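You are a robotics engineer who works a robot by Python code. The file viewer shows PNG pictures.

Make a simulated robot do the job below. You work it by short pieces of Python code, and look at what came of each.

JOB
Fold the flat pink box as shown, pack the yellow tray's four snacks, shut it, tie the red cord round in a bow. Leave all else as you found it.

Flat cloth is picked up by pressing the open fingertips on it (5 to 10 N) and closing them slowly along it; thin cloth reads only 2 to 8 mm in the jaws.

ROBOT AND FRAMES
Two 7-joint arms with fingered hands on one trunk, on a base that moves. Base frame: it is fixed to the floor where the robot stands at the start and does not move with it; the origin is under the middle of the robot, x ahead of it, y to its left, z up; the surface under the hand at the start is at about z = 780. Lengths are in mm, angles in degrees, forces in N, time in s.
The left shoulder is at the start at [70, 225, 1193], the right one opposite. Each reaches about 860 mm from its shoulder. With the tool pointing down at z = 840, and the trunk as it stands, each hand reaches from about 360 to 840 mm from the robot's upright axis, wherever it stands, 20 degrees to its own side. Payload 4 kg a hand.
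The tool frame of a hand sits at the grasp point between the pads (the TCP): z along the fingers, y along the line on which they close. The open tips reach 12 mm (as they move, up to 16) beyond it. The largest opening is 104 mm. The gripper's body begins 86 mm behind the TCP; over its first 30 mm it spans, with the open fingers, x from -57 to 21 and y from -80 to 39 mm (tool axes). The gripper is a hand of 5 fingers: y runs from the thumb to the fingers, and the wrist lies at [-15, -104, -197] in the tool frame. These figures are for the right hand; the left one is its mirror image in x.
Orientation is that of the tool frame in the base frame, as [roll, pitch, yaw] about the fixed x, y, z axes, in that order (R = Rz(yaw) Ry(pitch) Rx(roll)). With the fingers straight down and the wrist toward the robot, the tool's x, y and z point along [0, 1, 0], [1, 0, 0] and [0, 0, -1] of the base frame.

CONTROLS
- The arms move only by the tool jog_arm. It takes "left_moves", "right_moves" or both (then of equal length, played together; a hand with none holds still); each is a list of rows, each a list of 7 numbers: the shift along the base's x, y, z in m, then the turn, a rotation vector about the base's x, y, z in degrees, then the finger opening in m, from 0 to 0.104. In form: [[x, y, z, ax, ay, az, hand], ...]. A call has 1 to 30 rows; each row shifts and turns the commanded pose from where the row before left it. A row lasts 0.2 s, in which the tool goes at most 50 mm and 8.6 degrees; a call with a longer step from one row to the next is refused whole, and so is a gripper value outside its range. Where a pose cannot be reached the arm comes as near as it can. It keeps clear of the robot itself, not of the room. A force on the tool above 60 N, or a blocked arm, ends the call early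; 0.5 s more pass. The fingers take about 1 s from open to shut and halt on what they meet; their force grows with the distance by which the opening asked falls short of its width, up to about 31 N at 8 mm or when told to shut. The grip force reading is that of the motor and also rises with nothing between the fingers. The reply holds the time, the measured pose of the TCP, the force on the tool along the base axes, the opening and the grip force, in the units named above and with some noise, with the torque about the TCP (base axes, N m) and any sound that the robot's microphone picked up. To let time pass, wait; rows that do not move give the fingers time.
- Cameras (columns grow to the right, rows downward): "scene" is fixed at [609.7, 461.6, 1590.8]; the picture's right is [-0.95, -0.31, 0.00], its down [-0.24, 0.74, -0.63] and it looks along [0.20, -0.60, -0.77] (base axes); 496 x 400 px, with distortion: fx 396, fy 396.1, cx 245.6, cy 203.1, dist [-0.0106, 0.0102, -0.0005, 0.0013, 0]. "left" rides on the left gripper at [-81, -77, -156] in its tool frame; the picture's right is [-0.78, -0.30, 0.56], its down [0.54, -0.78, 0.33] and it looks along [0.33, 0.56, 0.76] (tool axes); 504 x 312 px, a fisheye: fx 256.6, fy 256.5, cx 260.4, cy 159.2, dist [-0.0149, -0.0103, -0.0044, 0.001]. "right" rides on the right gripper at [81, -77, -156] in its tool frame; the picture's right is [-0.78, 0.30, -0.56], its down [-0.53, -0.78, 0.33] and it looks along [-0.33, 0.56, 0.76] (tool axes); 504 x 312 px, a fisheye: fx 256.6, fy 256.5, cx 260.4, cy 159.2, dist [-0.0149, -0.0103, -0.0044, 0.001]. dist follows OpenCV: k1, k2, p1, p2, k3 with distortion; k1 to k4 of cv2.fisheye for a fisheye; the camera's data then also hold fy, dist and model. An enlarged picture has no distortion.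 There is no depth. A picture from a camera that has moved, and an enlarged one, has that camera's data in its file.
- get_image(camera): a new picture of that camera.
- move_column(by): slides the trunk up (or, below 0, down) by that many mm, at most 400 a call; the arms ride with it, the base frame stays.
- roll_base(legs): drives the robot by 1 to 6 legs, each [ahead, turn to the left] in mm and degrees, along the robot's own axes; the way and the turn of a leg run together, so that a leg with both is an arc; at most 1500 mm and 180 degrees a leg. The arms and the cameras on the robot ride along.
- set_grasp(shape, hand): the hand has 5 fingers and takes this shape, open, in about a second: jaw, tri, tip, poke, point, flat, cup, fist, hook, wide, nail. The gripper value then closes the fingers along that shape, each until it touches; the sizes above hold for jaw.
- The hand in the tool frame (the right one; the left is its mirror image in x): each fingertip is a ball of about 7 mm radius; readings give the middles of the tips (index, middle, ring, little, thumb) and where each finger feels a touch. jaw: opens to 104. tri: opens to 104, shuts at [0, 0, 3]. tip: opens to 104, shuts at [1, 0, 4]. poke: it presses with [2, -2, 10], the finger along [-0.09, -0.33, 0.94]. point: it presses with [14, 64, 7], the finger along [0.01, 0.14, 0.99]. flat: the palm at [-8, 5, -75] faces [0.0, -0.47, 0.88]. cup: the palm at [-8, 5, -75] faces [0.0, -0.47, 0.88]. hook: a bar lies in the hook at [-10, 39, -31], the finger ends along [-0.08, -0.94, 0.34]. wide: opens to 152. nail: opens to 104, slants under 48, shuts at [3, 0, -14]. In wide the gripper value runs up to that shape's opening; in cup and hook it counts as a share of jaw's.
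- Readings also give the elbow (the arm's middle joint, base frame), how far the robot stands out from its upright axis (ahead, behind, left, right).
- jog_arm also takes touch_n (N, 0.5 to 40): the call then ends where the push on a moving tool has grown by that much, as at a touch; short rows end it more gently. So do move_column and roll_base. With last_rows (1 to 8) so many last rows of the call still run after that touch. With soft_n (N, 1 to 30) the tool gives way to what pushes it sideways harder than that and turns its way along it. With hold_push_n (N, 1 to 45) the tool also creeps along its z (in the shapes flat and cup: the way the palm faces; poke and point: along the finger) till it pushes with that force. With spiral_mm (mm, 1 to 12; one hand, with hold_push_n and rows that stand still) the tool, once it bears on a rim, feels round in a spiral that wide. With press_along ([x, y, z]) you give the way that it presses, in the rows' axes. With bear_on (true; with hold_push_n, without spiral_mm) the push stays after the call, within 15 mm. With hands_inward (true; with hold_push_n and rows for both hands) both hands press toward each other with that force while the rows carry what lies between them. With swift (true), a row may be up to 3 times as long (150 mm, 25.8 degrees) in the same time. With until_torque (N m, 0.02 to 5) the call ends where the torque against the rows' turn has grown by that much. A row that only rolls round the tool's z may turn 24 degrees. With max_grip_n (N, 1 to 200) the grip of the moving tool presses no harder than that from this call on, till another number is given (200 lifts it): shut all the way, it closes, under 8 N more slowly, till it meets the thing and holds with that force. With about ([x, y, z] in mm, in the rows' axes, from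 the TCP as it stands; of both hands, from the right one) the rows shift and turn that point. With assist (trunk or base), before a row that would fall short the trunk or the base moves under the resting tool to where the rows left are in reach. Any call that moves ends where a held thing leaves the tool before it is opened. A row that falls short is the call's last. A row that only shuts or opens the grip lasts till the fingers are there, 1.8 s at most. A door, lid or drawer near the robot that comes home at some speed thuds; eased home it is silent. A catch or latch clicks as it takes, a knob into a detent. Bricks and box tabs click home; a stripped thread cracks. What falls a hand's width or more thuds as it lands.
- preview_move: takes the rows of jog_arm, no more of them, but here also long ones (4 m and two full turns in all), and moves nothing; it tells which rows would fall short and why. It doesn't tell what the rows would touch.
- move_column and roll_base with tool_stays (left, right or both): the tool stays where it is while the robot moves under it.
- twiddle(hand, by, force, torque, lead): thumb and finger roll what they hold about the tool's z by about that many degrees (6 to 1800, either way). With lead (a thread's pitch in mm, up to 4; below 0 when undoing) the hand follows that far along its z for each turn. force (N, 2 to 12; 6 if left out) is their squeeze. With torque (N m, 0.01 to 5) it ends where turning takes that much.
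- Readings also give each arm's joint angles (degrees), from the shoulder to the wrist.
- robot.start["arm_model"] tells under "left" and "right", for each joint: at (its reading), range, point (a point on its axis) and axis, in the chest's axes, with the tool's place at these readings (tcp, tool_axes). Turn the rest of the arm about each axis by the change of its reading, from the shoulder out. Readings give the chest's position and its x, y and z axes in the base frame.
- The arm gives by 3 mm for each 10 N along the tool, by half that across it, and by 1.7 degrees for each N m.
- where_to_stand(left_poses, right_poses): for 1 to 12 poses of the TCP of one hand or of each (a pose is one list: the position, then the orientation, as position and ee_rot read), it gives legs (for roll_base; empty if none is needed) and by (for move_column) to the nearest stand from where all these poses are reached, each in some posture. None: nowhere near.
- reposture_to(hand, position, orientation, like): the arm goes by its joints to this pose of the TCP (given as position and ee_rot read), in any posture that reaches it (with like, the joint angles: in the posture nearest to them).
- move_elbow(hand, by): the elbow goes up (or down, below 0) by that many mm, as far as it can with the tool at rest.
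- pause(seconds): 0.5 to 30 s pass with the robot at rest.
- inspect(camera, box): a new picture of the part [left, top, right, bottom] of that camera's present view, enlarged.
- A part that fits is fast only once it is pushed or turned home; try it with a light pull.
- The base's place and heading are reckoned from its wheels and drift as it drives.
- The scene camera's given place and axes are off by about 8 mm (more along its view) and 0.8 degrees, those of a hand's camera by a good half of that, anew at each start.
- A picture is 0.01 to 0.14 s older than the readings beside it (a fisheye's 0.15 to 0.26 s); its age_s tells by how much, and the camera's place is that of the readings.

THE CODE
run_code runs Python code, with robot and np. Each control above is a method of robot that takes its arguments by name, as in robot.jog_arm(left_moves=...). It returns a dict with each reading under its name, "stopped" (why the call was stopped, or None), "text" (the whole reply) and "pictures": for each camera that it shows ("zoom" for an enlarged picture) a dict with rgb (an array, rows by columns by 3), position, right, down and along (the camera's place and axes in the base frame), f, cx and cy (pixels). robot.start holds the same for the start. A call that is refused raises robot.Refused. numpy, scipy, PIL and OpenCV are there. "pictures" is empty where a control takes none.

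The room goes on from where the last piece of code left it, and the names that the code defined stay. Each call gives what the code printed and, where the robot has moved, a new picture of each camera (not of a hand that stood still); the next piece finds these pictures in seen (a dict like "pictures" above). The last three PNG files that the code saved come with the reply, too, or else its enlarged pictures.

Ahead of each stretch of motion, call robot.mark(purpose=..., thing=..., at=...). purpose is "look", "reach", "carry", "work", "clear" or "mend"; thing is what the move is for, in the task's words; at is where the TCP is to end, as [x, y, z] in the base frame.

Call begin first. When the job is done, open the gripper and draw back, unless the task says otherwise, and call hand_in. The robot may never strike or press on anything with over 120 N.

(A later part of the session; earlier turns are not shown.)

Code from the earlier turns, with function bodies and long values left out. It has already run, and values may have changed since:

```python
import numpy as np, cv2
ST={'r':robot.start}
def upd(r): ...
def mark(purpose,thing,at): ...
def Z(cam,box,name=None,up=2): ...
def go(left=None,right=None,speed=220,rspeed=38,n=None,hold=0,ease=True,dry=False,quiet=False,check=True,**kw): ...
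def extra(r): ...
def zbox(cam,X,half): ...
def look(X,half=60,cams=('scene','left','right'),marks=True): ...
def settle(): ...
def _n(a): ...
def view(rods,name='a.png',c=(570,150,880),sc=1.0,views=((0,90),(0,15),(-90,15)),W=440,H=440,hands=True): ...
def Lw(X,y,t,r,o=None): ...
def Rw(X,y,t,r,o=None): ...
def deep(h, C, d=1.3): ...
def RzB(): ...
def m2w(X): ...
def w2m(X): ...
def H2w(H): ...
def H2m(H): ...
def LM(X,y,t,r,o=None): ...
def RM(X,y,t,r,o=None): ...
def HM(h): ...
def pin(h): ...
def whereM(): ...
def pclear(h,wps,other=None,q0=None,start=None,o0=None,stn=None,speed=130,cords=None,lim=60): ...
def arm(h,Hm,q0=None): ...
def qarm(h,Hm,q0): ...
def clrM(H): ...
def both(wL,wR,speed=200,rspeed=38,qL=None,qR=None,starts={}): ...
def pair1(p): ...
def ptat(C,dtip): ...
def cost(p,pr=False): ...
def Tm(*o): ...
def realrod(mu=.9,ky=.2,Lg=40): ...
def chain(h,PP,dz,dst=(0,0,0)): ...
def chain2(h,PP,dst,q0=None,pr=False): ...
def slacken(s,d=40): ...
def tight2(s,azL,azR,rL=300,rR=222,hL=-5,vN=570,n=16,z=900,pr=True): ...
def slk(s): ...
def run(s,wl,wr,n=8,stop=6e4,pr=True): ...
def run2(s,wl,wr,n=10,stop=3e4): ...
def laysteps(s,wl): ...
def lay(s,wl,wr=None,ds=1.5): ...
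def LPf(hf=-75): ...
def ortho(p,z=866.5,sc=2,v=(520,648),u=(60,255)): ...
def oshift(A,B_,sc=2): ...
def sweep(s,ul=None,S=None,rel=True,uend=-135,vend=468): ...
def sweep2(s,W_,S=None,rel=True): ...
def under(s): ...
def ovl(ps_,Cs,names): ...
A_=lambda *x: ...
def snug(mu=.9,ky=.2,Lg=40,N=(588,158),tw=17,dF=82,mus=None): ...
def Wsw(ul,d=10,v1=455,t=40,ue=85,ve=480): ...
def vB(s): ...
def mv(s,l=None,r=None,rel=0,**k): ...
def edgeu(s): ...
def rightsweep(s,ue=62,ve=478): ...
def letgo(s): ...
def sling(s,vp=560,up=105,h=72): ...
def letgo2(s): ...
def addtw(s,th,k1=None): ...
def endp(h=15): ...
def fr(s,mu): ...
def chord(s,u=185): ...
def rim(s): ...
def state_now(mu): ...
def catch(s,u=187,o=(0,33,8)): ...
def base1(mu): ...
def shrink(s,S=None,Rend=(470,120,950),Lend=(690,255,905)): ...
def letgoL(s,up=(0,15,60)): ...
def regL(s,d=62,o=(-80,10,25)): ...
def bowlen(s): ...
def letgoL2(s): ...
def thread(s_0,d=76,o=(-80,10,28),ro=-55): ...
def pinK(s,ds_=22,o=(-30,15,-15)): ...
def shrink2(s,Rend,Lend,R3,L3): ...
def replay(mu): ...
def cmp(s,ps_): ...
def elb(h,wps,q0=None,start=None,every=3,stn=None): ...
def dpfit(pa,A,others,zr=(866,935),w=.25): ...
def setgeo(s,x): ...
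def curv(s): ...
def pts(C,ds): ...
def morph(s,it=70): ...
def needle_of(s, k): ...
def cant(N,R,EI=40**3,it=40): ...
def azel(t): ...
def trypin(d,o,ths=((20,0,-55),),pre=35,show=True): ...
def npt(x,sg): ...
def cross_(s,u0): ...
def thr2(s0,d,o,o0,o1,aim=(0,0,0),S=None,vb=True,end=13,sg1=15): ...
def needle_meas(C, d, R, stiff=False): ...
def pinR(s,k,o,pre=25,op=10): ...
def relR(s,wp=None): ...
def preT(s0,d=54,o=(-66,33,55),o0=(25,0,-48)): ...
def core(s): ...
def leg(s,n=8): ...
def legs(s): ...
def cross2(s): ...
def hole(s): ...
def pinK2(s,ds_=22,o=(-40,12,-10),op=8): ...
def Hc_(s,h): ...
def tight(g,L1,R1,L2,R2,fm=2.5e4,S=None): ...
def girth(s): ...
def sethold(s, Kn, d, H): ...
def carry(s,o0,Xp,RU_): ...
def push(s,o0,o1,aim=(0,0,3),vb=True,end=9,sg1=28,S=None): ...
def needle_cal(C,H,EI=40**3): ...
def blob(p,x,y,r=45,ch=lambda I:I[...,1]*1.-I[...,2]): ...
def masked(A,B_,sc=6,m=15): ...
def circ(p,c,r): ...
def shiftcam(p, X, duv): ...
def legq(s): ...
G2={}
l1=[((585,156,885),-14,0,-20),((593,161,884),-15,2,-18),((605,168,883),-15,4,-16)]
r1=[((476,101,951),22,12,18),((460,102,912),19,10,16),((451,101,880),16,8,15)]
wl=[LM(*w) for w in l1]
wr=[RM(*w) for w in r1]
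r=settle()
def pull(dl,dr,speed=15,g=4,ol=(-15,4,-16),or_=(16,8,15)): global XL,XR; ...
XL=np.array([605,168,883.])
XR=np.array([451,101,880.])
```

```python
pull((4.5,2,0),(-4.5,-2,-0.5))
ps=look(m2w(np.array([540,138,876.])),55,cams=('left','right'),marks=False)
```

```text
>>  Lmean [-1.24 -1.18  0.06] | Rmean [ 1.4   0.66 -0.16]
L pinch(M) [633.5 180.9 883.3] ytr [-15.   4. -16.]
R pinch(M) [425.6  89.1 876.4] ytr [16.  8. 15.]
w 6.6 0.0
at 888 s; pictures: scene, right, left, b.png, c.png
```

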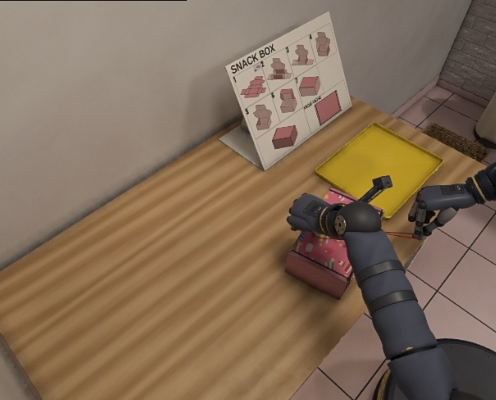

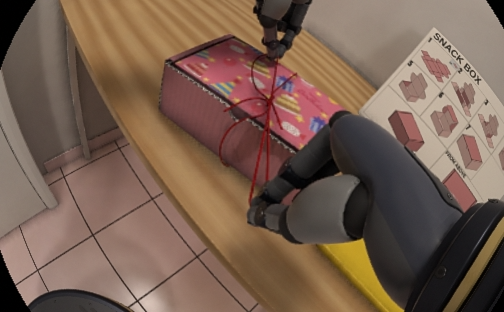

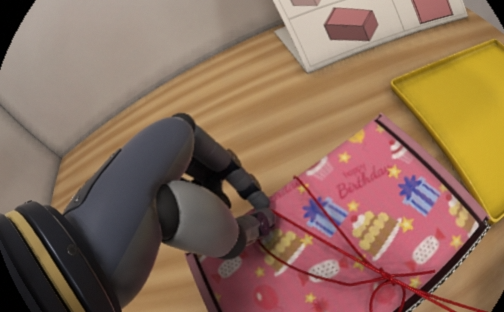

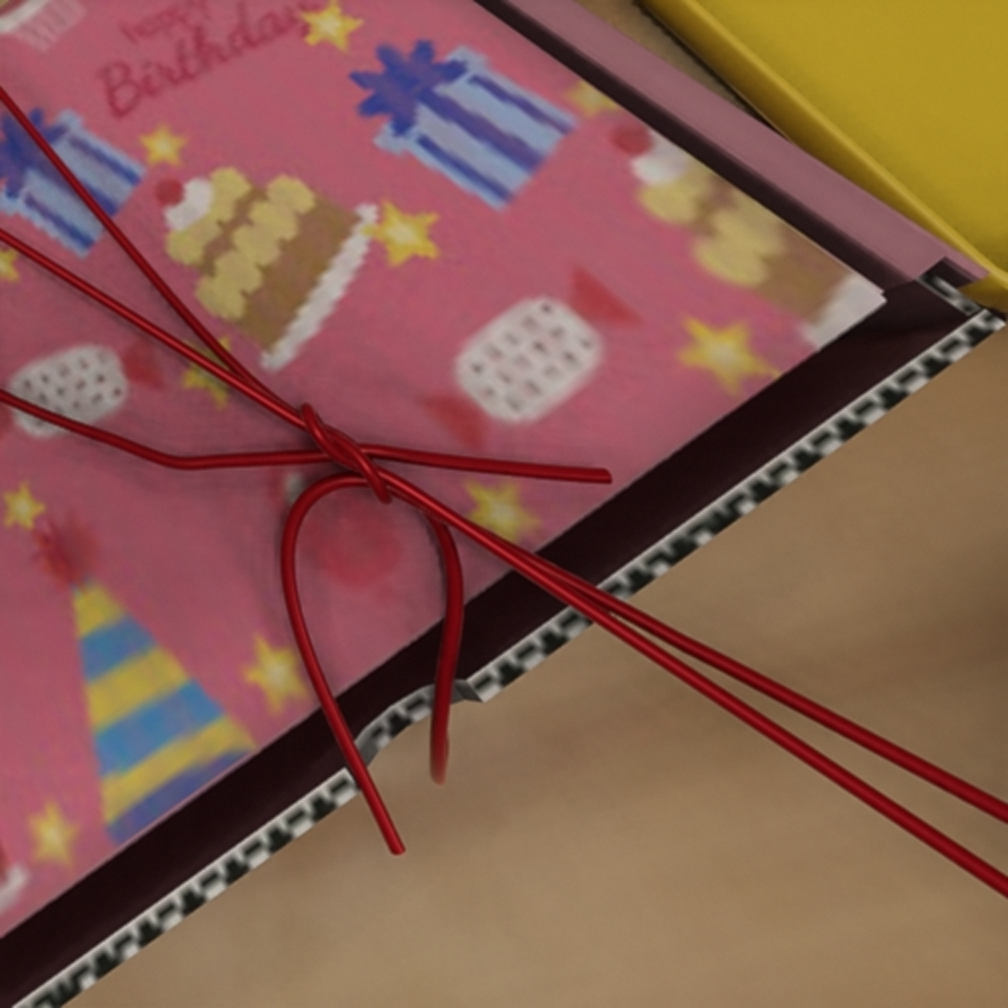

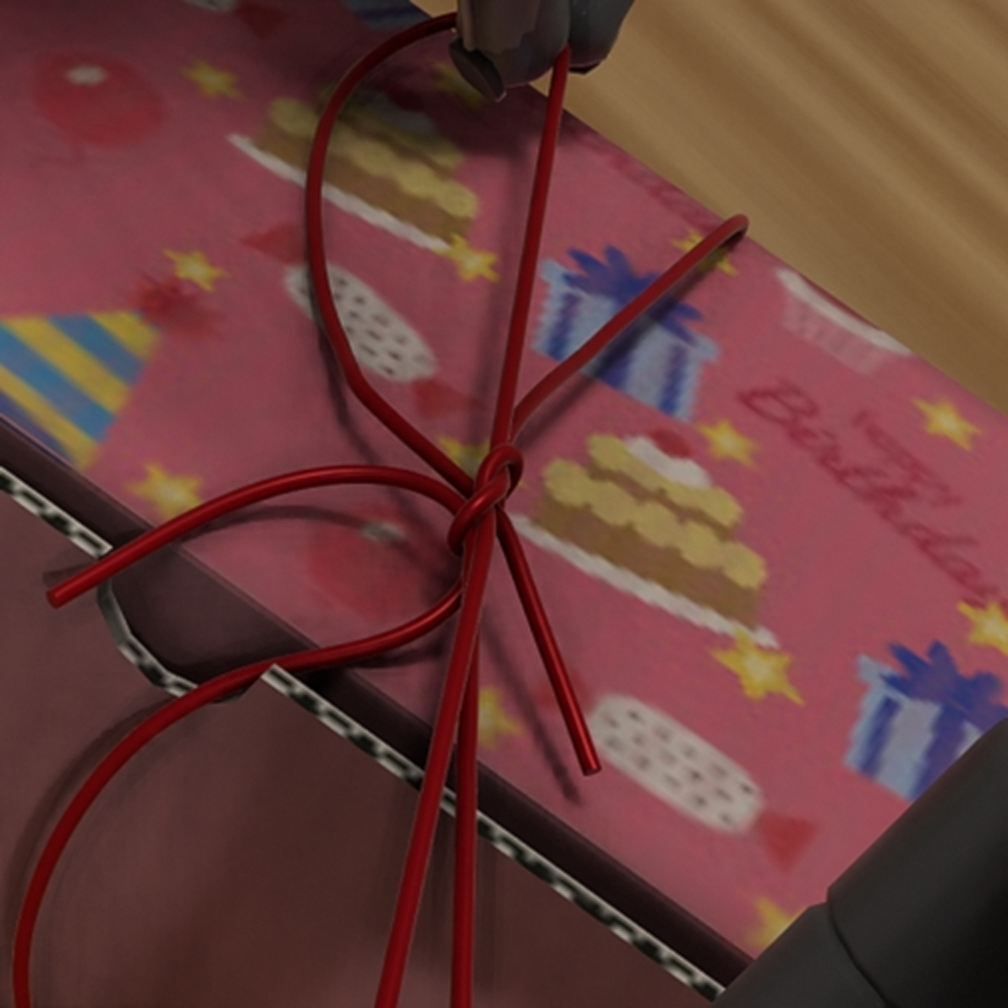

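```python
pb,pc=ps
Xk=Tm((pb,345,452),(pc,487,495)); print('K tip'); Tk=Tm((pb,609,477),(pc,592,770)); print('F tip'); Tf=Tm((pb,397,851),(pc,52,600)); print(_n(Tk-Xk))
ps2=look(Xk,16,cams=('left','right'),marks=False)
```

```text
[540. 140. 880.] [1. 1.]
K tip
[520. 112. 873.] [1.1 1.1]
F tip
[501. 169. 863.] [0.8 0.8]
35.49717703090355
at 888 s; pictures: b.png, c.png
```

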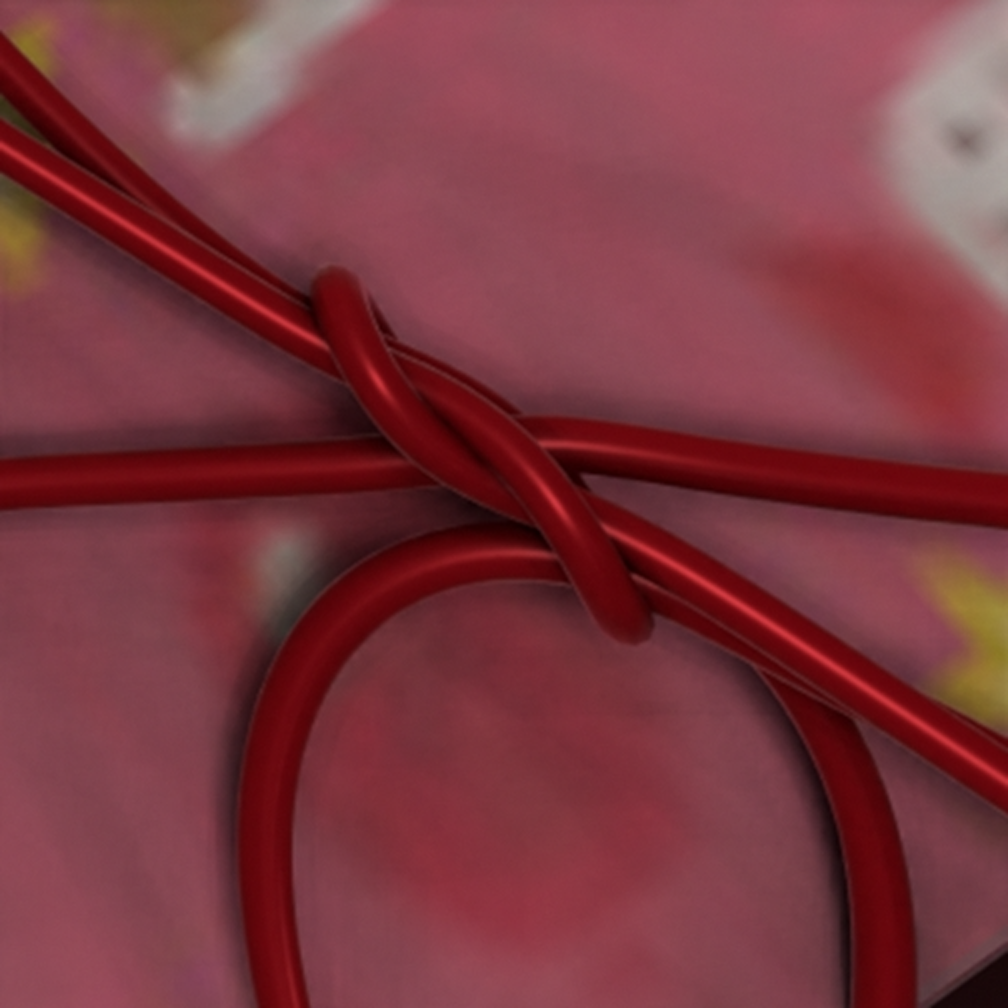

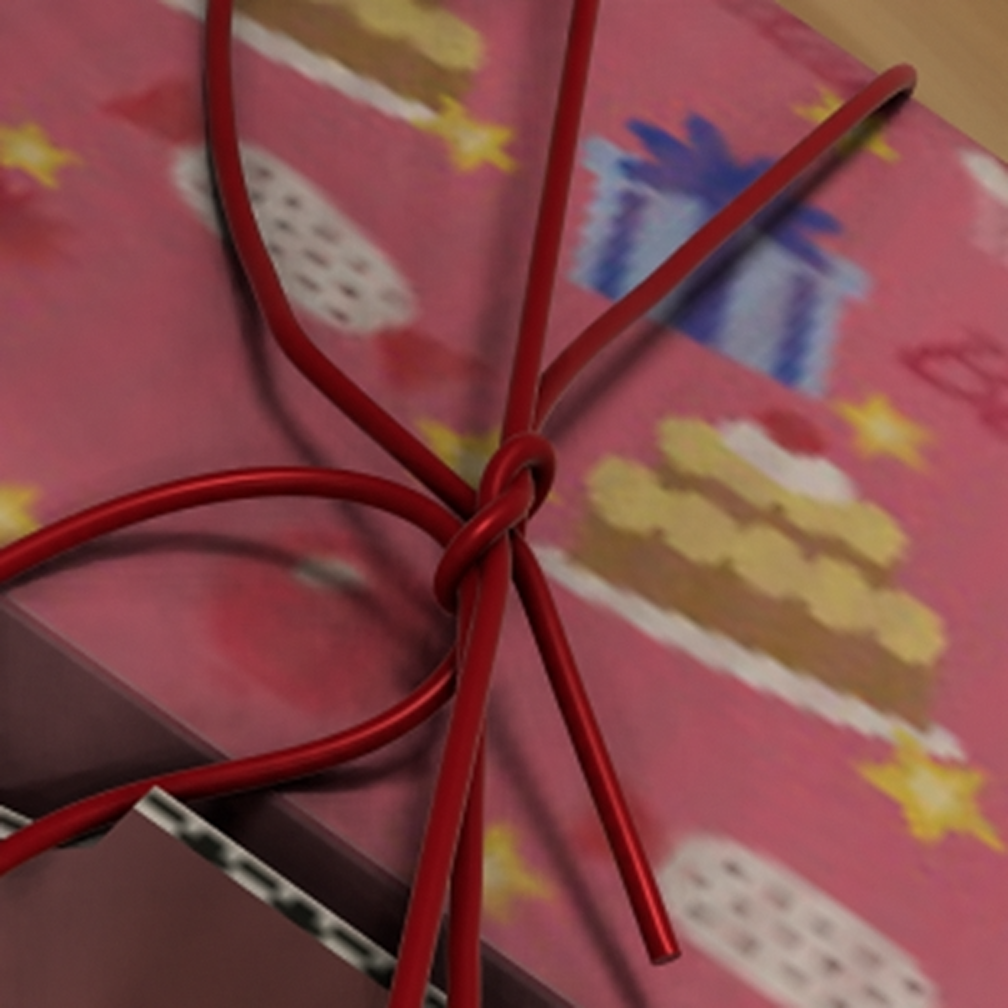

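```python
def clamp(s,st='K'):
    # normal forces (N) on a tail where it passes the knot
    ks=range(s.n-14,s.n) if st=='K' else range(0,16); t=0
    for i,f in s.act.items():
        if i>=100000:
            a,b=divmod(i-100000,1000)
            if (a in ks)!=(b in ks): t+=f
    return round(t*4.4e-5,3)
def free(s,hs=('left','right')):
    s=s.cp()
    for h in hs:
        P,R,_=s.H[h]; c=np.array([542,140,P[2]])-P; c/=_n(c); s.move(**{h:[(P+c*12,R,0)]},ds=1,rel=5,thr=-9)
    for h in hs: s.pin.pop(h); s.F.pop(h,None); s.H.pop(h)
    s.c=10; s.relax(300); return s
FIN={}
for mu in(.5,.6,.7):
    s=mv(fr(G2[.5 if mu<.55 else .7],mu),l=l1,r=r1,rel=10,thr=0)
    for fm in(3.6e4,7e4,1.1e5):
        s=mv(s,l=[((680,204,883),-15,4,-16)],r=[((380,69,872),16,8,15)],rel=10,fmax=fm,ds=.7,thr=0); FIN[mu,fm]=s; u=free(s); FIN[mu,fm,'f']=u
        print(mu,'%.1f N'%(fm*4.4e-5),core(s),girth(s),clamp(s),clamp(s,'F'),'\n      free',core(u),girth(u),clamp(u),clamp(u,'F'),bowlen(u))
view([FIN[.6,3.6e4,'f'],FIN[.6,1.1e5,'f']],'a.png',c=(545,140,870),sc=2.0,H=440,views=((0,90),(0,15),(-90,15)))
```

```text
taut at 41 / 119 {'left': array([632., 182., 886.]), 'right': array([427.,  88., 880.])}
0.5 1.6 N core [542. 141. 879.] ext [17.  7.  9.] Ktail 52 (5 off) Ftail 57 16 0.345 0.518 
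      free core [542. 142. 875.] ext [16.  6. 10.] Ktail 51 (4 off) Ftail 56 15 0.159 0.187 F loop [221] tail 1 | K loop [145] tail 29
taut at 11 / 77 {'left': array([640., 186., 886.]), 'right': array([419.,  85., 880.])}
0.5 3.1 N core [546. 141. 878.] ext [16.  4.  9.] Ktail 51 (4 off) Ftail 46 12 1.879 2.407 
      free core [542. 143. 874.] ext [15.  4. 10.] Ktail 51 (4 off) Ftail 47 12 0.183 0.098 F loop [252] tail 19 | K loop [173] tail 36
taut at 2 / 65 {'left': array([642., 187., 886.]), 'right': array([418.,  84., 879.])}
0.5 4.8 N core [546. 141. 878.] ext [16.  4.  9.] Ktail 51 (4 off) Ftail 44 12 1.69 2.268 
      free core [542. 146. 874.] ext [14.  3. 10.] Ktail 50 (5 off) Ftail 45 12 0.37 0.305 F loop [255] tail 19 | K loop [179] tail 24
taut at 36 / 119 {'left': array([629., 180., 886.]), 'right': array([430.,  90., 881.])}
0.6 1.6 N core [542. 141. 879.] ext [19.  8.  9.] Ktail 58 (2 off) Ftail 60 18 0.143 1.106 
      free core [542. 138. 874.] ext [19.  8. 10.] Ktail 52 (3 off) Ftail 60 16 0.006 0.14 F loop [205] tail 29 | K loop [167] tail 13
taut at 7 / 82 {'left': array([634., 183., 886.]), 'right': array([425.,  88., 880.])}
0.6 3.1 N core [542. 142. 880.] ext [18.  8.  7.] Ktail 50 (1 off) Ftail 54 16 0.03 1.543 
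      free core [542. 144. 874.] ext [18.  5. 10.] Ktail 48 (2 off) Ftail 54 14 0.003 0.166 F loop [244] tail 1 | K loop [152] tail 48
taut at 3 / 74 {'left': array([637., 184., 886.]), 'right': array([422.,  87., 880.])}
0.6 4.8 N core [542. 142. 880.] ext [18.  8.  7.] Ktail 45 (1 off) Ftail 52 15 0.023 1.075 
      free core [542. 148. 873.] ext [15.  5. 10.] Ktail 43 (1 off) Ftail 50 13 0.009 0.366 F loop [251] tail 1 | K loop [163] tail 42
taut at 33 / 119 {'left': array([627., 180., 886.]), 'right': array([431.,  91., 881.])}
0.7 1.6 N core [542. 141. 879.] ext [20.  9.  9.] Ktail 63 (2 off) Ftail 64 18 0.09 0.487 
      free core [543. 136. 874.] ext [19.  7. 10.] Ktail 55 (5 off) Ftail 64 17 0.002 0.136 F loop [197] tail 50 | K loop [180] tail 15
taut at 12 / 85 {'left': array([635., 184., 886.]), 'right': array([424.,  87., 880.])}
0.7 3.1 N core [544. 140. 880.] ext [18.  8.  7.] Ktail 46 (1 off) Ftail 52 17 0.004 1.886 
      free core [544. 144. 873.] ext [17.  6.  8.] Ktail 45 (1 off) Ftail 52 16 0.004 0.369 F loop [245] tail 4 | K loop [163] tail 40
taut at 2 / 72 {'left': array([637., 184., 886.]), 'right': array([422.,  86., 880.])}
0.7 4.8 N core [544. 140. 880.] ext [18.  8.  7.] Ktail 42 (1 off) Ftail 51 17 0.009 2.01 
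      free core [545. 143. 873.] ext [17.  6.  8.] Ktail 44 (1 off) Ftail 52 16 0.004 0.429 F loop [245] tail 5 | K loop [165] tail 39
at 888 s; pictures: a.png
```

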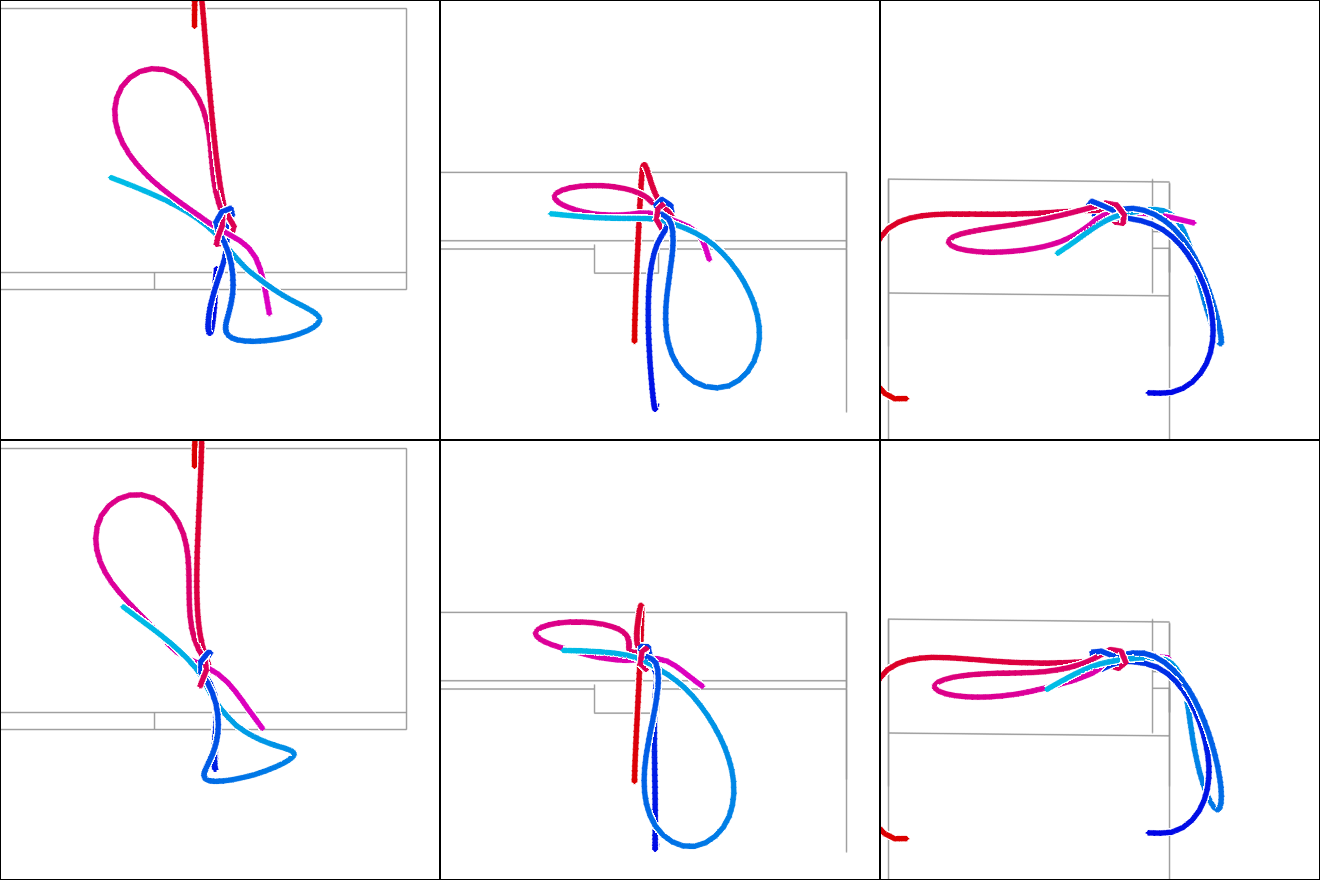

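```python
pull((1.0,0.5,0),(-4.5,-2,-0.5),speed=10,g=8)
ps=look(Xk,45,cams=('left','right'),marks=False)
```

```text
>>  Lmean [-0.1  -0.21  0.11] | Rmean [-0.07 -0.28  0.  ]
L pinch(M) [632.4 181.7 883.1] ytr [-15.   4. -16.]
R pinch(M) [418.2  84.1 876.2] ytr [16.  8. 15.]
w 3.1 0.0
at 891 s; pictures: scene, right, left, b.png, c.png
```

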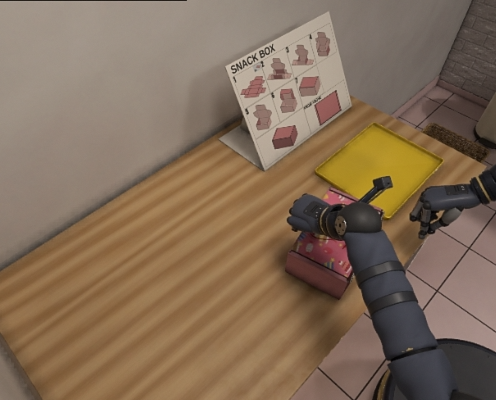

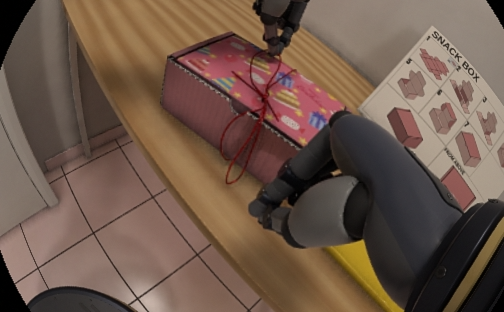

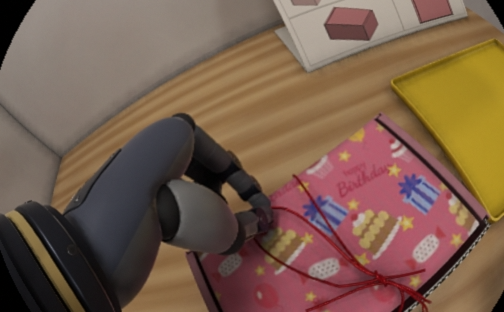

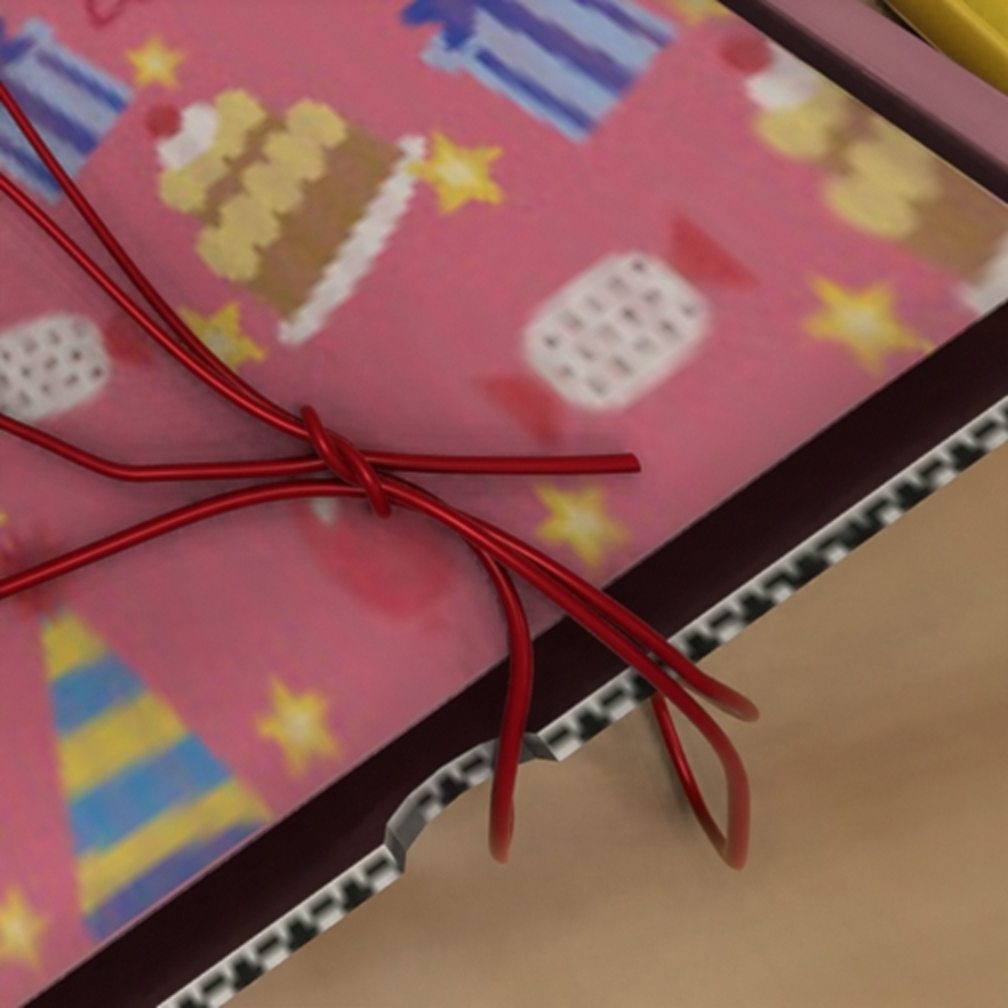

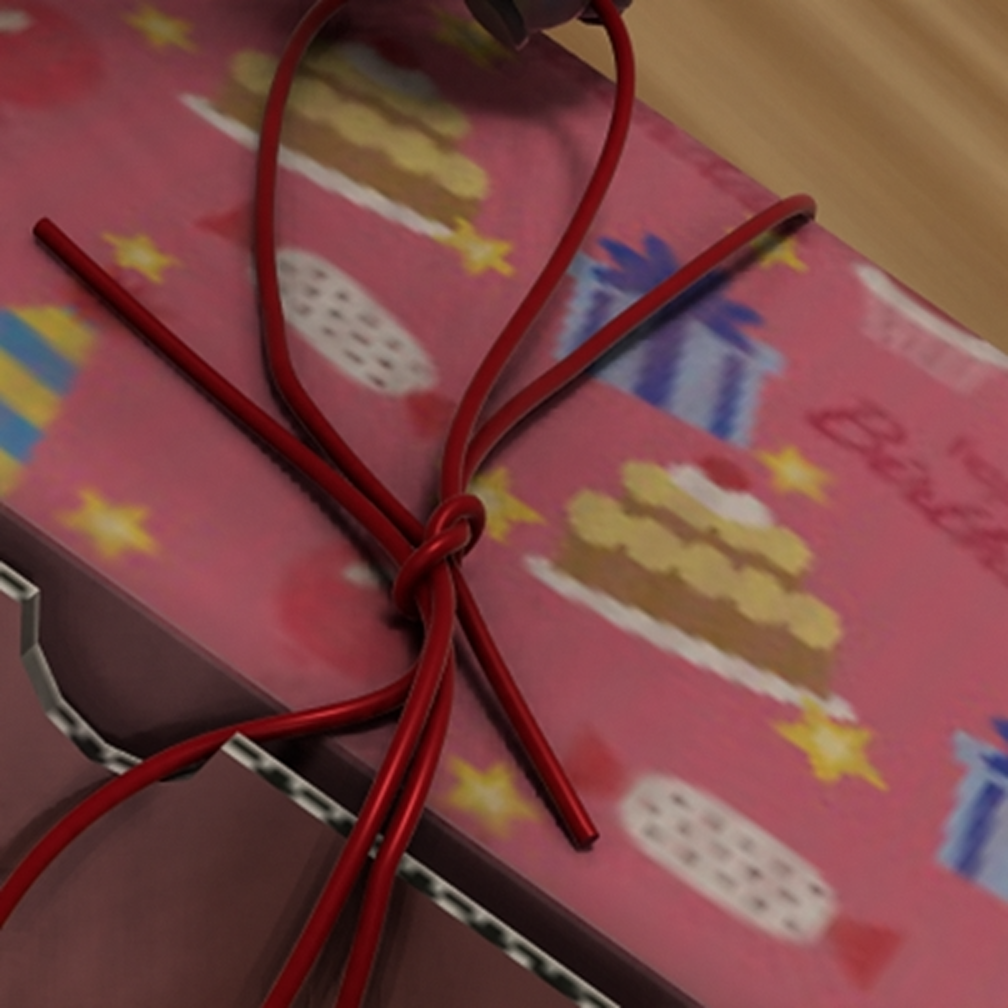

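```python
for h in('left','right'): f=np.array(ST['r'][h+'_fingertips']); print(h,f[0],f[4],ST['r'][h+'_grasp_force'])
pb,pc=ps
Xk=Tm((pb,345,463),(pc,440,550)); print('K tip'); Tk=Tm((pb,637,463),(pc,588,840)); print(_n(Tk-Xk))
ps=look(m2w(np.array([520,135,850.])),110,marks=False)
Z('left',zbox('left',m2w(np.array([632,182,883.])),30),'d.png'); ps[0]['name']='a.png'
```

```text
left [-1.9  2.7  2.9] [ 0.2 -5.5  2.4] 7.7
right [ 2.7 -2.2  2.4] [-6.9 -2.4  2. ] 8.0
[541. 144. 873.] [0.6 0.6]
K tip
[524. 116. 869.] [0.8 0.8]
32.9912741317077
at 895 s; pictures: b.png, c.png, d.png
```

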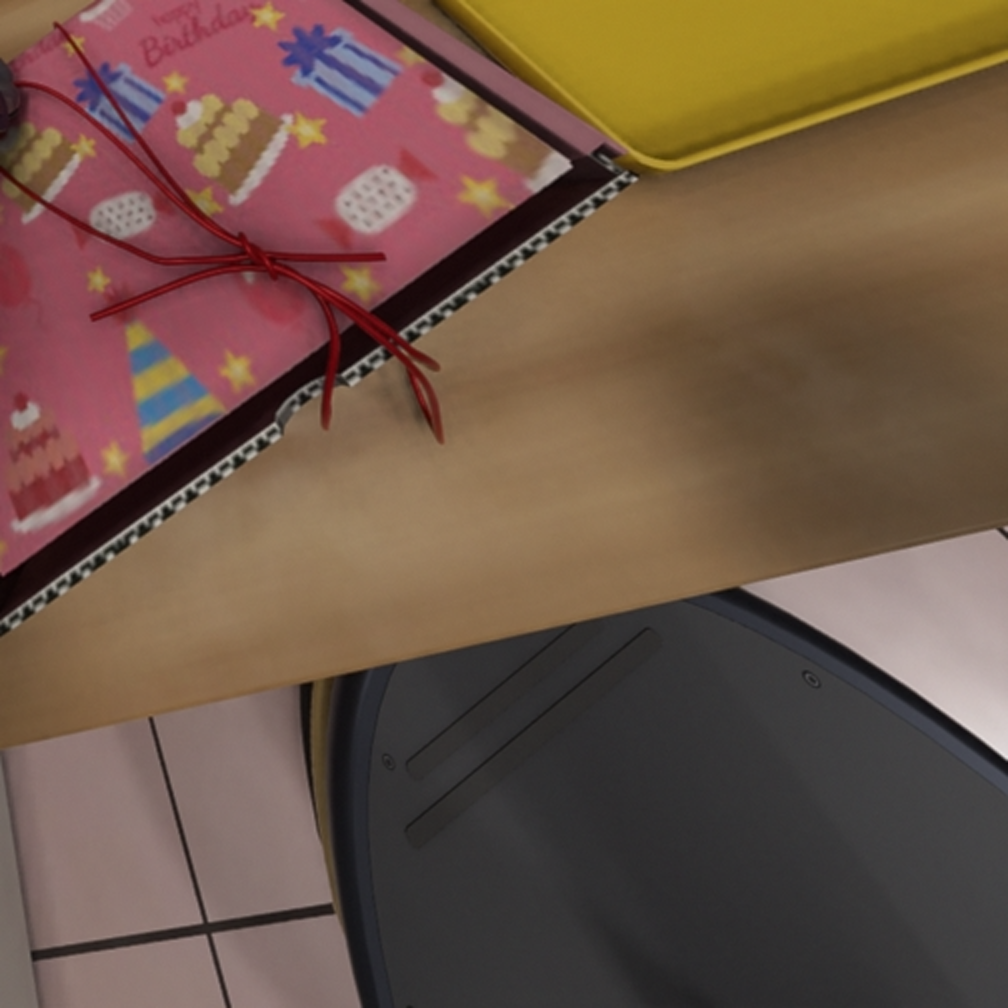

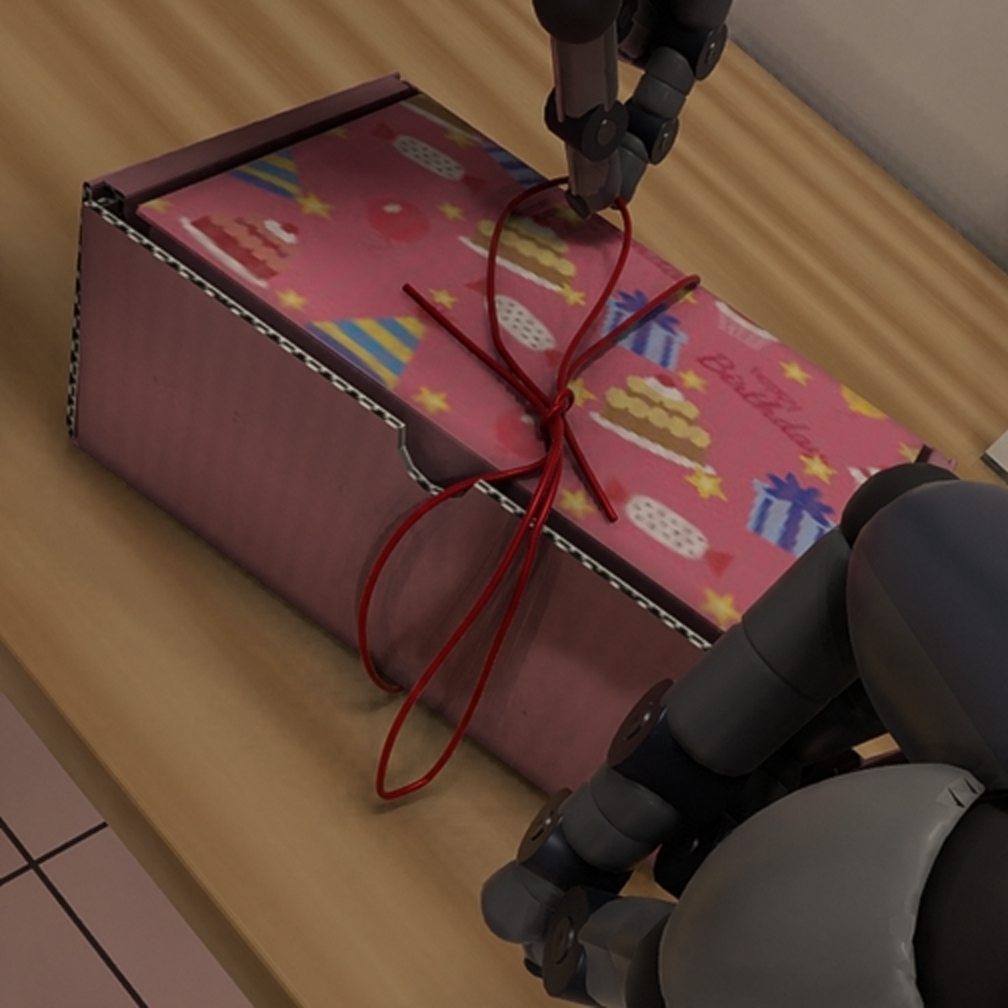

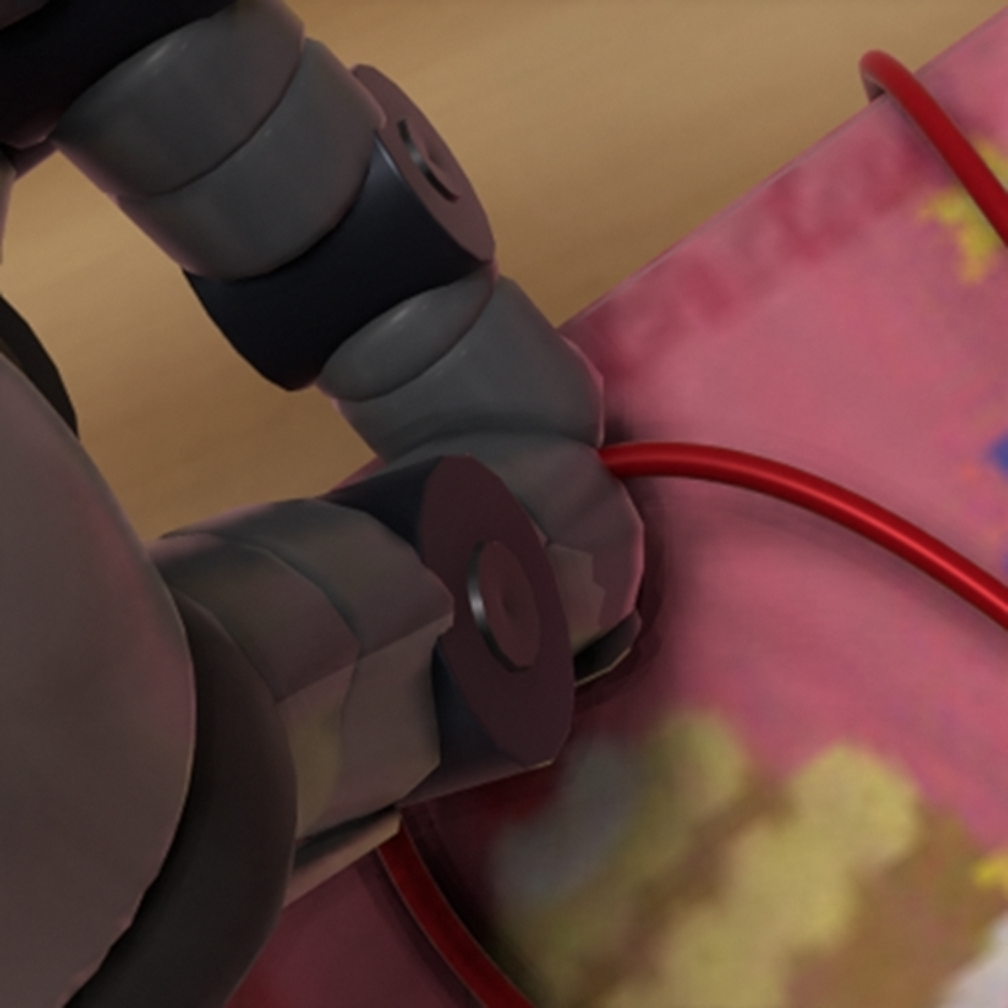

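```python
def shortK(s,to=34):
    # slide K's tail leg back through the knot until the tail has the measured length
    s=s.cp(); k0=s.pin['left'][0]
    for i in range(200):
        n=int(core(s).split('Ktail ')[1].split()[0])
        if n<=to: break
        x=s.x.copy(); ii=np.arange(s.n-16,s.n); e=x[ii-1]-x[ii]; x[ii]+=e/_n(e)[:,None]*.8; setgeo(s,x); s.c=30; s.step(); s.step()
    return s
Q={}
for mu in(.5,.6):
    s=FIN[mu,3.6e4].cp(); s=mv(s,r=[((440,96,876),16,8,15)],rel=5); s.pin.pop('right'); s.F.pop('right'); s.H.pop('right'); s.c=10; s.relax(200)
    s=shortK(s); s.relax(50); Q[mu]=s; print(mu,core(s),Hc_(s,'left').round(),s.x[-1].round())
    for nm,wp in {'a':((630,180,915),-15,4,-16),'b':((622,172,940),-15,4,-16),'c':((600,160,965),-15,4,-16),'d':((595,205,935),-5,4,-16),'e':((635,140,935),-30,4,-16)}.items():
        u=mv(s,l=[wp],rel=40,fmax=8000); Q[mu,nm]=u; print('  ',nm,core(u),girth(u),round(u.F['left']),'tip',u.x[-1].round(),u.x[-3].round(),azel(u.x[-1]-u.x[-4]))
view([Q[.5],Q[.5,'a'],Q[.5,'b'],Q[.5,'d']],'a.png',c=(555,145,880),sc=2.0,H=330,views=((0,90),(0,5),(-90,5)))
```

```text
0.5 core [545. 147. 875.] ext [17.  6. 11.] Ktail 34 (5 off) Ftail 57 [631. 181. 883.] [511. 140. 870.]
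   a core [550. 151. 878.] ext [17.  6. 11.] Ktail 34 (5 off) Ftail 56 14 695 tip [516. 146. 867.] [527. 149. 870.] [-77. -16.]
   b core [551. 151. 885.] ext [16.  7. 12.] Ktail 34 (6 off) Ftail 58 15 1036 tip [518. 145. 872.] [529. 149. 876.] [-74. -18.]
   c core [550. 146. 890.] ext [16.  7. 15.] Ktail 34 (6 off) Ftail 58 14 1205 tip [519. 142. 873.] [529. 145. 878.] [-75. -24.]
   d core [546. 156. 878.] ext [17.  6. 11.] Ktail 34 (6 off) Ftail 57 14 591 tip [514. 147. 866.] [524. 151. 870.] [-69. -20.]
   e core [555. 141. 885.] ext [17.  9. 12.] Ktail 34 (6 off) Ftail 57 14 1236 tip [521. 141. 874.] [532. 142. 877.] [-85. -16.]
0.6 core [546. 145. 874.] ext [19.  8. 10.] Ktail 34 (1 off) Ftail 60 [628. 179. 883.] [521. 123. 868.]
   a core [553. 151. 879.] ext [18.  8. 11.] Ktail 34 (3 off) Ftail 61 16 906 tip [544. 121. 868.] [545. 132. 872.] [ -9. -21.]
   b core [554. 151. 887.] ext [17.  9. 12.] Ktail 32 (3 off) Ftail 61 16 1368 tip [548. 120. 881.] [549. 132. 883.] [-6. -8.]
   c core [551. 146. 893.] ext [17.  9. 15.] Ktail 32 (3 off) Ftail 63 16 1644 tip [544. 114. 890.] [545. 126. 891.] [-6. -3.]
   d core [549. 158. 880.] ext [16.  8. 12.] Ktail 37 (4 off) Ftail 61 16 632 tip [552. 122. 872.] [548. 133. 875.] [ 17. -14.]
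   e core [557. 139. 888.] ext [18.  8. 13.] Ktail 32 (4 off) Ftail 60 16 2966 tip [538. 114. 883.] [543. 124. 885.] [-28.  -7.]
at 895 s; pictures: a.png
```

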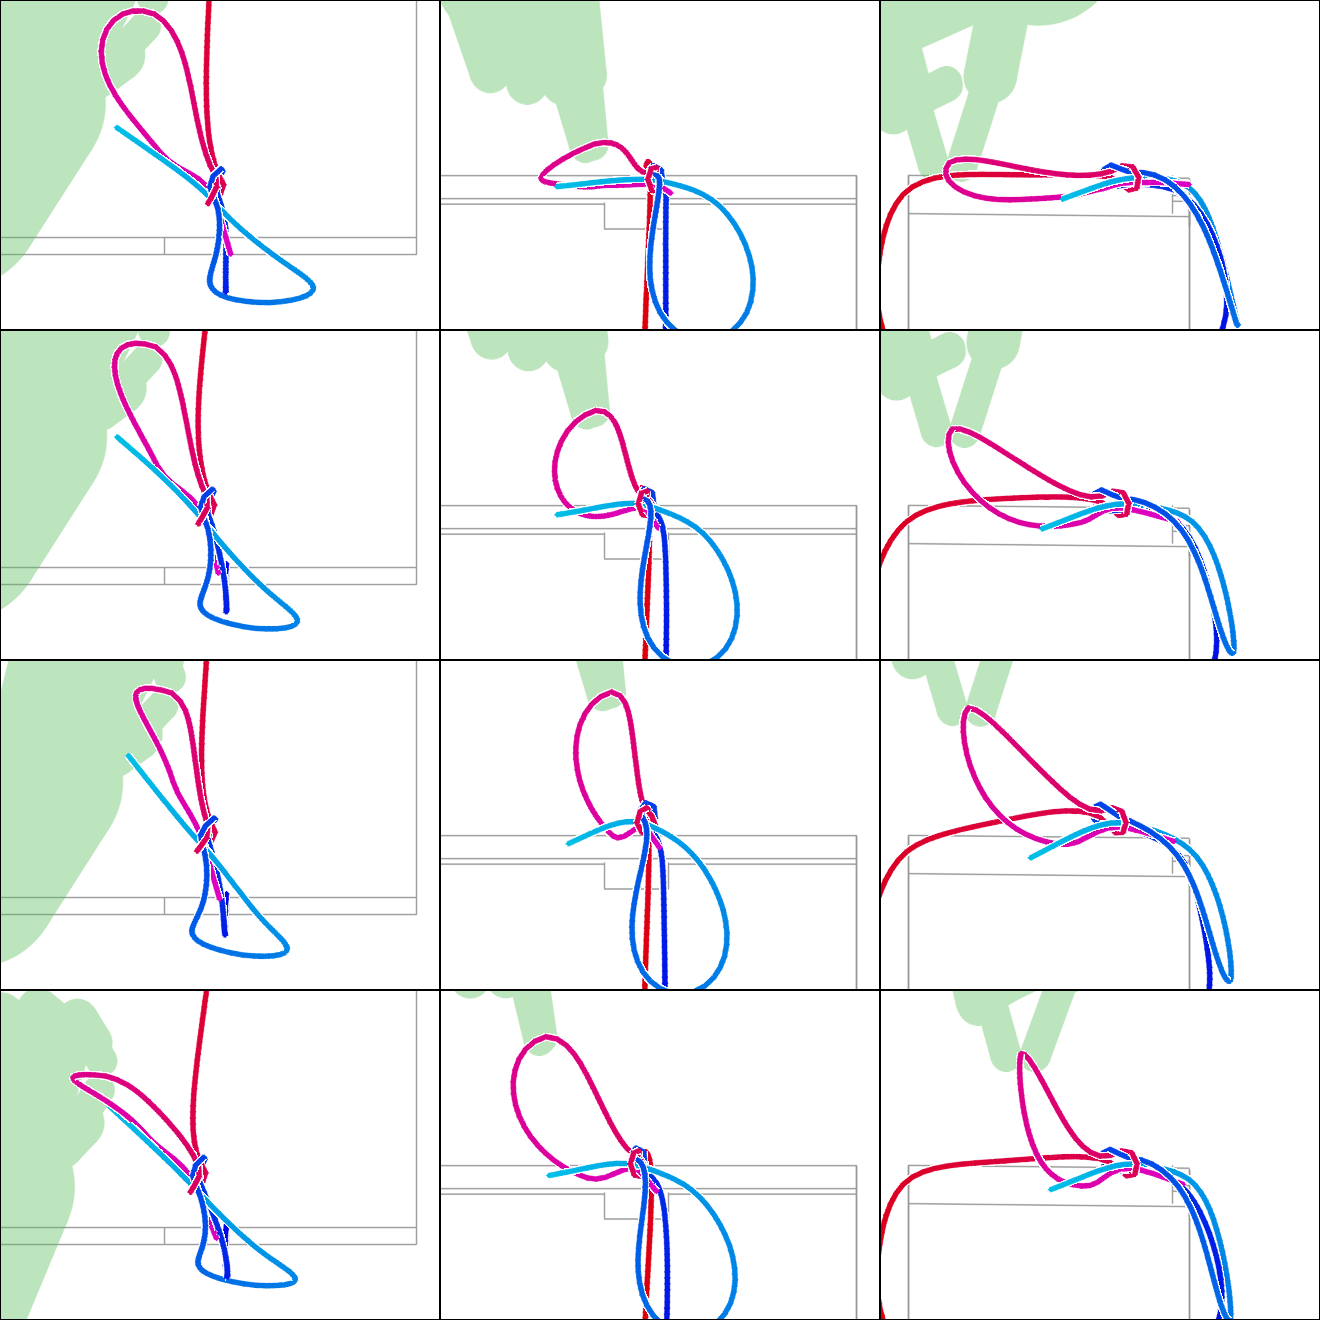

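```python
HLs={o:Lw((612,168,953),*o,0) for o in[(-15,4,-16),(-25,0,-25),(-30,0,-30),(-20,-5,-35),(-40,0,-20)]}
for ol,HL_ in HLs.items():
    print('L',ol,pclear('left',[LM((612,168,953),*ol)],lim=60))
    for o in[(0,15,25),(-10,15,30),(10,15,25),(-20,15,35),(0,5,35)]:
        out=[]
        for X in[(546,118,905),(546,126,883)]:
            H=Rw(X,*o,10); c_=clrM({'left':HL_,'right':H}); out.append((c_['hh'],c_['rbox'][0]))
        print('    R',o,out)
```

```text
L (-15, 4, -16) ({'box': (33, 'thumb')}, array([ 50.,  24., -55.,  96.,  38., -66.,  46.]), array([ 244.,  437., 1056.]))
    R (0, 15, 25) [((65.5, 'cam/cam'), 29.0), ((78.2, 'cam/cam'), 7.0)]
    R (-10, 15, 30) [((62.0, 'cam/cam'), 29.1), ((75.4, 'cam/cam'), 7.1)]
    R (10, 15, 25) [((72.6, 'cam/cam'), 29.0), ((74.9, 'thumb/palm'), 7.0)]
    R (-20, 15, 35) [((60.7, 'cam/cam'), 29.2), ((74.7, 'cam/cam'), 7.2)]
    R (0, 5, 35) [((54.0, 'cam/cam'), 30.9), ((61.8, 'cam/cam'), 8.9)]
L (-25, 0, -25) ({'box': (33, 'thumb')}, array([ 52.,  25., -53.,  86.,  62., -60.,  27.]), array([ 248.,  444., 1068.]))
    R (0, 15, 25) [((91.8, 'thumb/palm'), 29.0), ((80.7, 'thumb/palm'), 7.0)]
    R (-10, 15, 30) [((96.7, 'cam/cam'), 29.1), ((89.9, 'thumb/palm'), 7.1)]
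    R (10, 15, 25) [((87.6, 'index/palm'), 29.0), ((76.7, 'thumb/palm'), 7.0)]
    R (-20, 15, 35) [((93.5, 'cam/cam'), 29.2), ((99.0, 'thumb/palm'), 7.2)]
    R (0, 5, 35) [((90.8, 'index/palm'), 30.9), ((81.2, 'index/palm'), 8.9)]
L (-30, 0, -30) ({'box': (33, 'thumb')}, array([ 53.,  25., -52.,  81.,  73., -60.,  17.]), array([ 250.,  442., 1068.]))
    R (0, 15, 25) [((91.2, 'index/palm'), 29.0), ((81.0, 'index/palm'), 7.0)]
    R (-10, 15, 30) [((99.7, 'index/palm'), 29.1), ((90.4, 'index/palm'), 7.1)]
    R (10, 15, 25) [((87.0, 'index/palm'), 29.0), ((76.3, 'index/palm'), 7.0)]
    R (-20, 15, 35) [((108.2, 'index/palm'), 29.2), ((99.6, 'thumb/palm'), 7.2)]
    R (0, 5, 35) [((90.2, 'index/palm'), 30.9), ((80.6, 'index/palm'), 8.9)]
L (-20, -5, -35) ({'box': (33, 'thumb')}, array([ 51.,  25., -49.,  81.,  71., -60.,  26.]), array([ 245.,  440., 1061.]))
    R (0, 15, 25) [((91.5, 'thumb/palm'), 29.0), ((80.4, 'thumb/palm'), 7.0)]
    R (-10, 15, 30) [((99.6, 'thumb/palm'), 29.1), ((89.6, 'thumb/palm'), 7.1)]
    R (10, 15, 25) [((87.8, 'thumb/palm'), 29.0), ((76.4, 'thumb/palm'), 7.0)]
    R (-20, 15, 35) [((107.6, 'thumb/palm'), 29.2), ((98.7, 'thumb/palm'), 7.2)]
    R (0, 5, 35) [((91.3, 'index/palm'), 30.9), ((81.7, 'index/palm'), 8.9)]
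L (-40, 0, -20) ({'box': (27, 'thumb')}, array([ 57.,  23., -55.,  79.,  72., -63.,   7.]), array([ 267.,  437., 1085.]))
    R (0, 15, 25) [((89.6, 'index/palm'), 29.0), ((79.5, 'index/palm'), 7.0)]
    R (-10, 15, 30) [((98.3, 'index/palm'), 29.1), ((88.9, 'index/palm'), 7.1)]
    R (10, 15, 25) [((85.1, 'index/palm'), 29.0), ((74.8, 'index/palm'), 7.0)]
    R (-20, 15, 35) [((95.1, 'cam/cam'), 29.2), ((98.6, 'index/palm'), 7.2)]
    R (0, 5, 35) [((88.6, 'index/palm'), 30.9), ((79.2, 'index/palm'), 8.9)]
at 895 s; pictures: none, as the robot has not moved
```

```python
wl=[LM((628,178,905),-16,4,-17),LM((621,173,931),-18,3,-19),LM((612,168,953),-20,2,-20)]
wr=[RM((445,84,908),10,10,18,12),RM((495,90,926),2,13,22,12),RM((538,104,918),-5,15,25,11)]
print(both(wl,wr),pclear('right',wr,lim=50),pclear('left',wl,lim=50))
mark('reach','red cord: short tail of the bow',m2w(np.array([546,122,884.])))
go(wl,wr,speed=70,rspeed=25,max_grip_n=4); r=upd(robot.pause(seconds=0.8)); extra(r); whereM()
for h in('left','right'): f=np.array(ST['r'][h+'_fingertips']); print(h,f[0],f[4],ST['r'][h+'_grasp_force'])
ps=look(m2w(np.array([548,135,884.])),50,marks=False)
```

```text
((76, 'thumb', 'index'), 'at 8/9') ({'box': (42, 'thumb'), 'joint': (48, 'q4/4')}, array([ 44.,  38., -74., 119.,   1., -69., 101.]), array([ 398., -310., 1054.])) ({'box': (34, 'thumb')}, array([ 51.,  25., -54.,  92.,  49., -62.,  38.]), array([ 245.,  442., 1063.]))
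L [603.2 192.2 955.4] ytr [ -5.    1.9 -19.9] F [ 1.1  0.3 -0.8] w 1.1 g 4.4 el [ 242  443 1060] q [ 51  25 -54  92  49 -63  38]
R [548.5 108.6 921.9] ytr [10.1 15.  25.1] F [ 0.6 -0.1  0.4] w 10.3 g 0.0 el [ 396 -310 1051] q [ 43  38 -73 120   1 -69 100]
  >>  Lmean [0.13 0.23 0.16] | Rmean [-0.24  0.16 -0.01]
L pinch(M) [610.4 168.  952.9] ytr [-20.   2. -20.]
R pinch(M) [537.8 104.5 918.8] ytr [-5. 15. 25.]
left [-1.9  3.9  3.9] [ 0.6 -5.9  2.2] 3.9
right [ 1.1 12.6  4.4] [  0.2 -13.4   4.6] 0.1
at 899 s; pictures: scene, right, left, a.png, b.png, c.png
```

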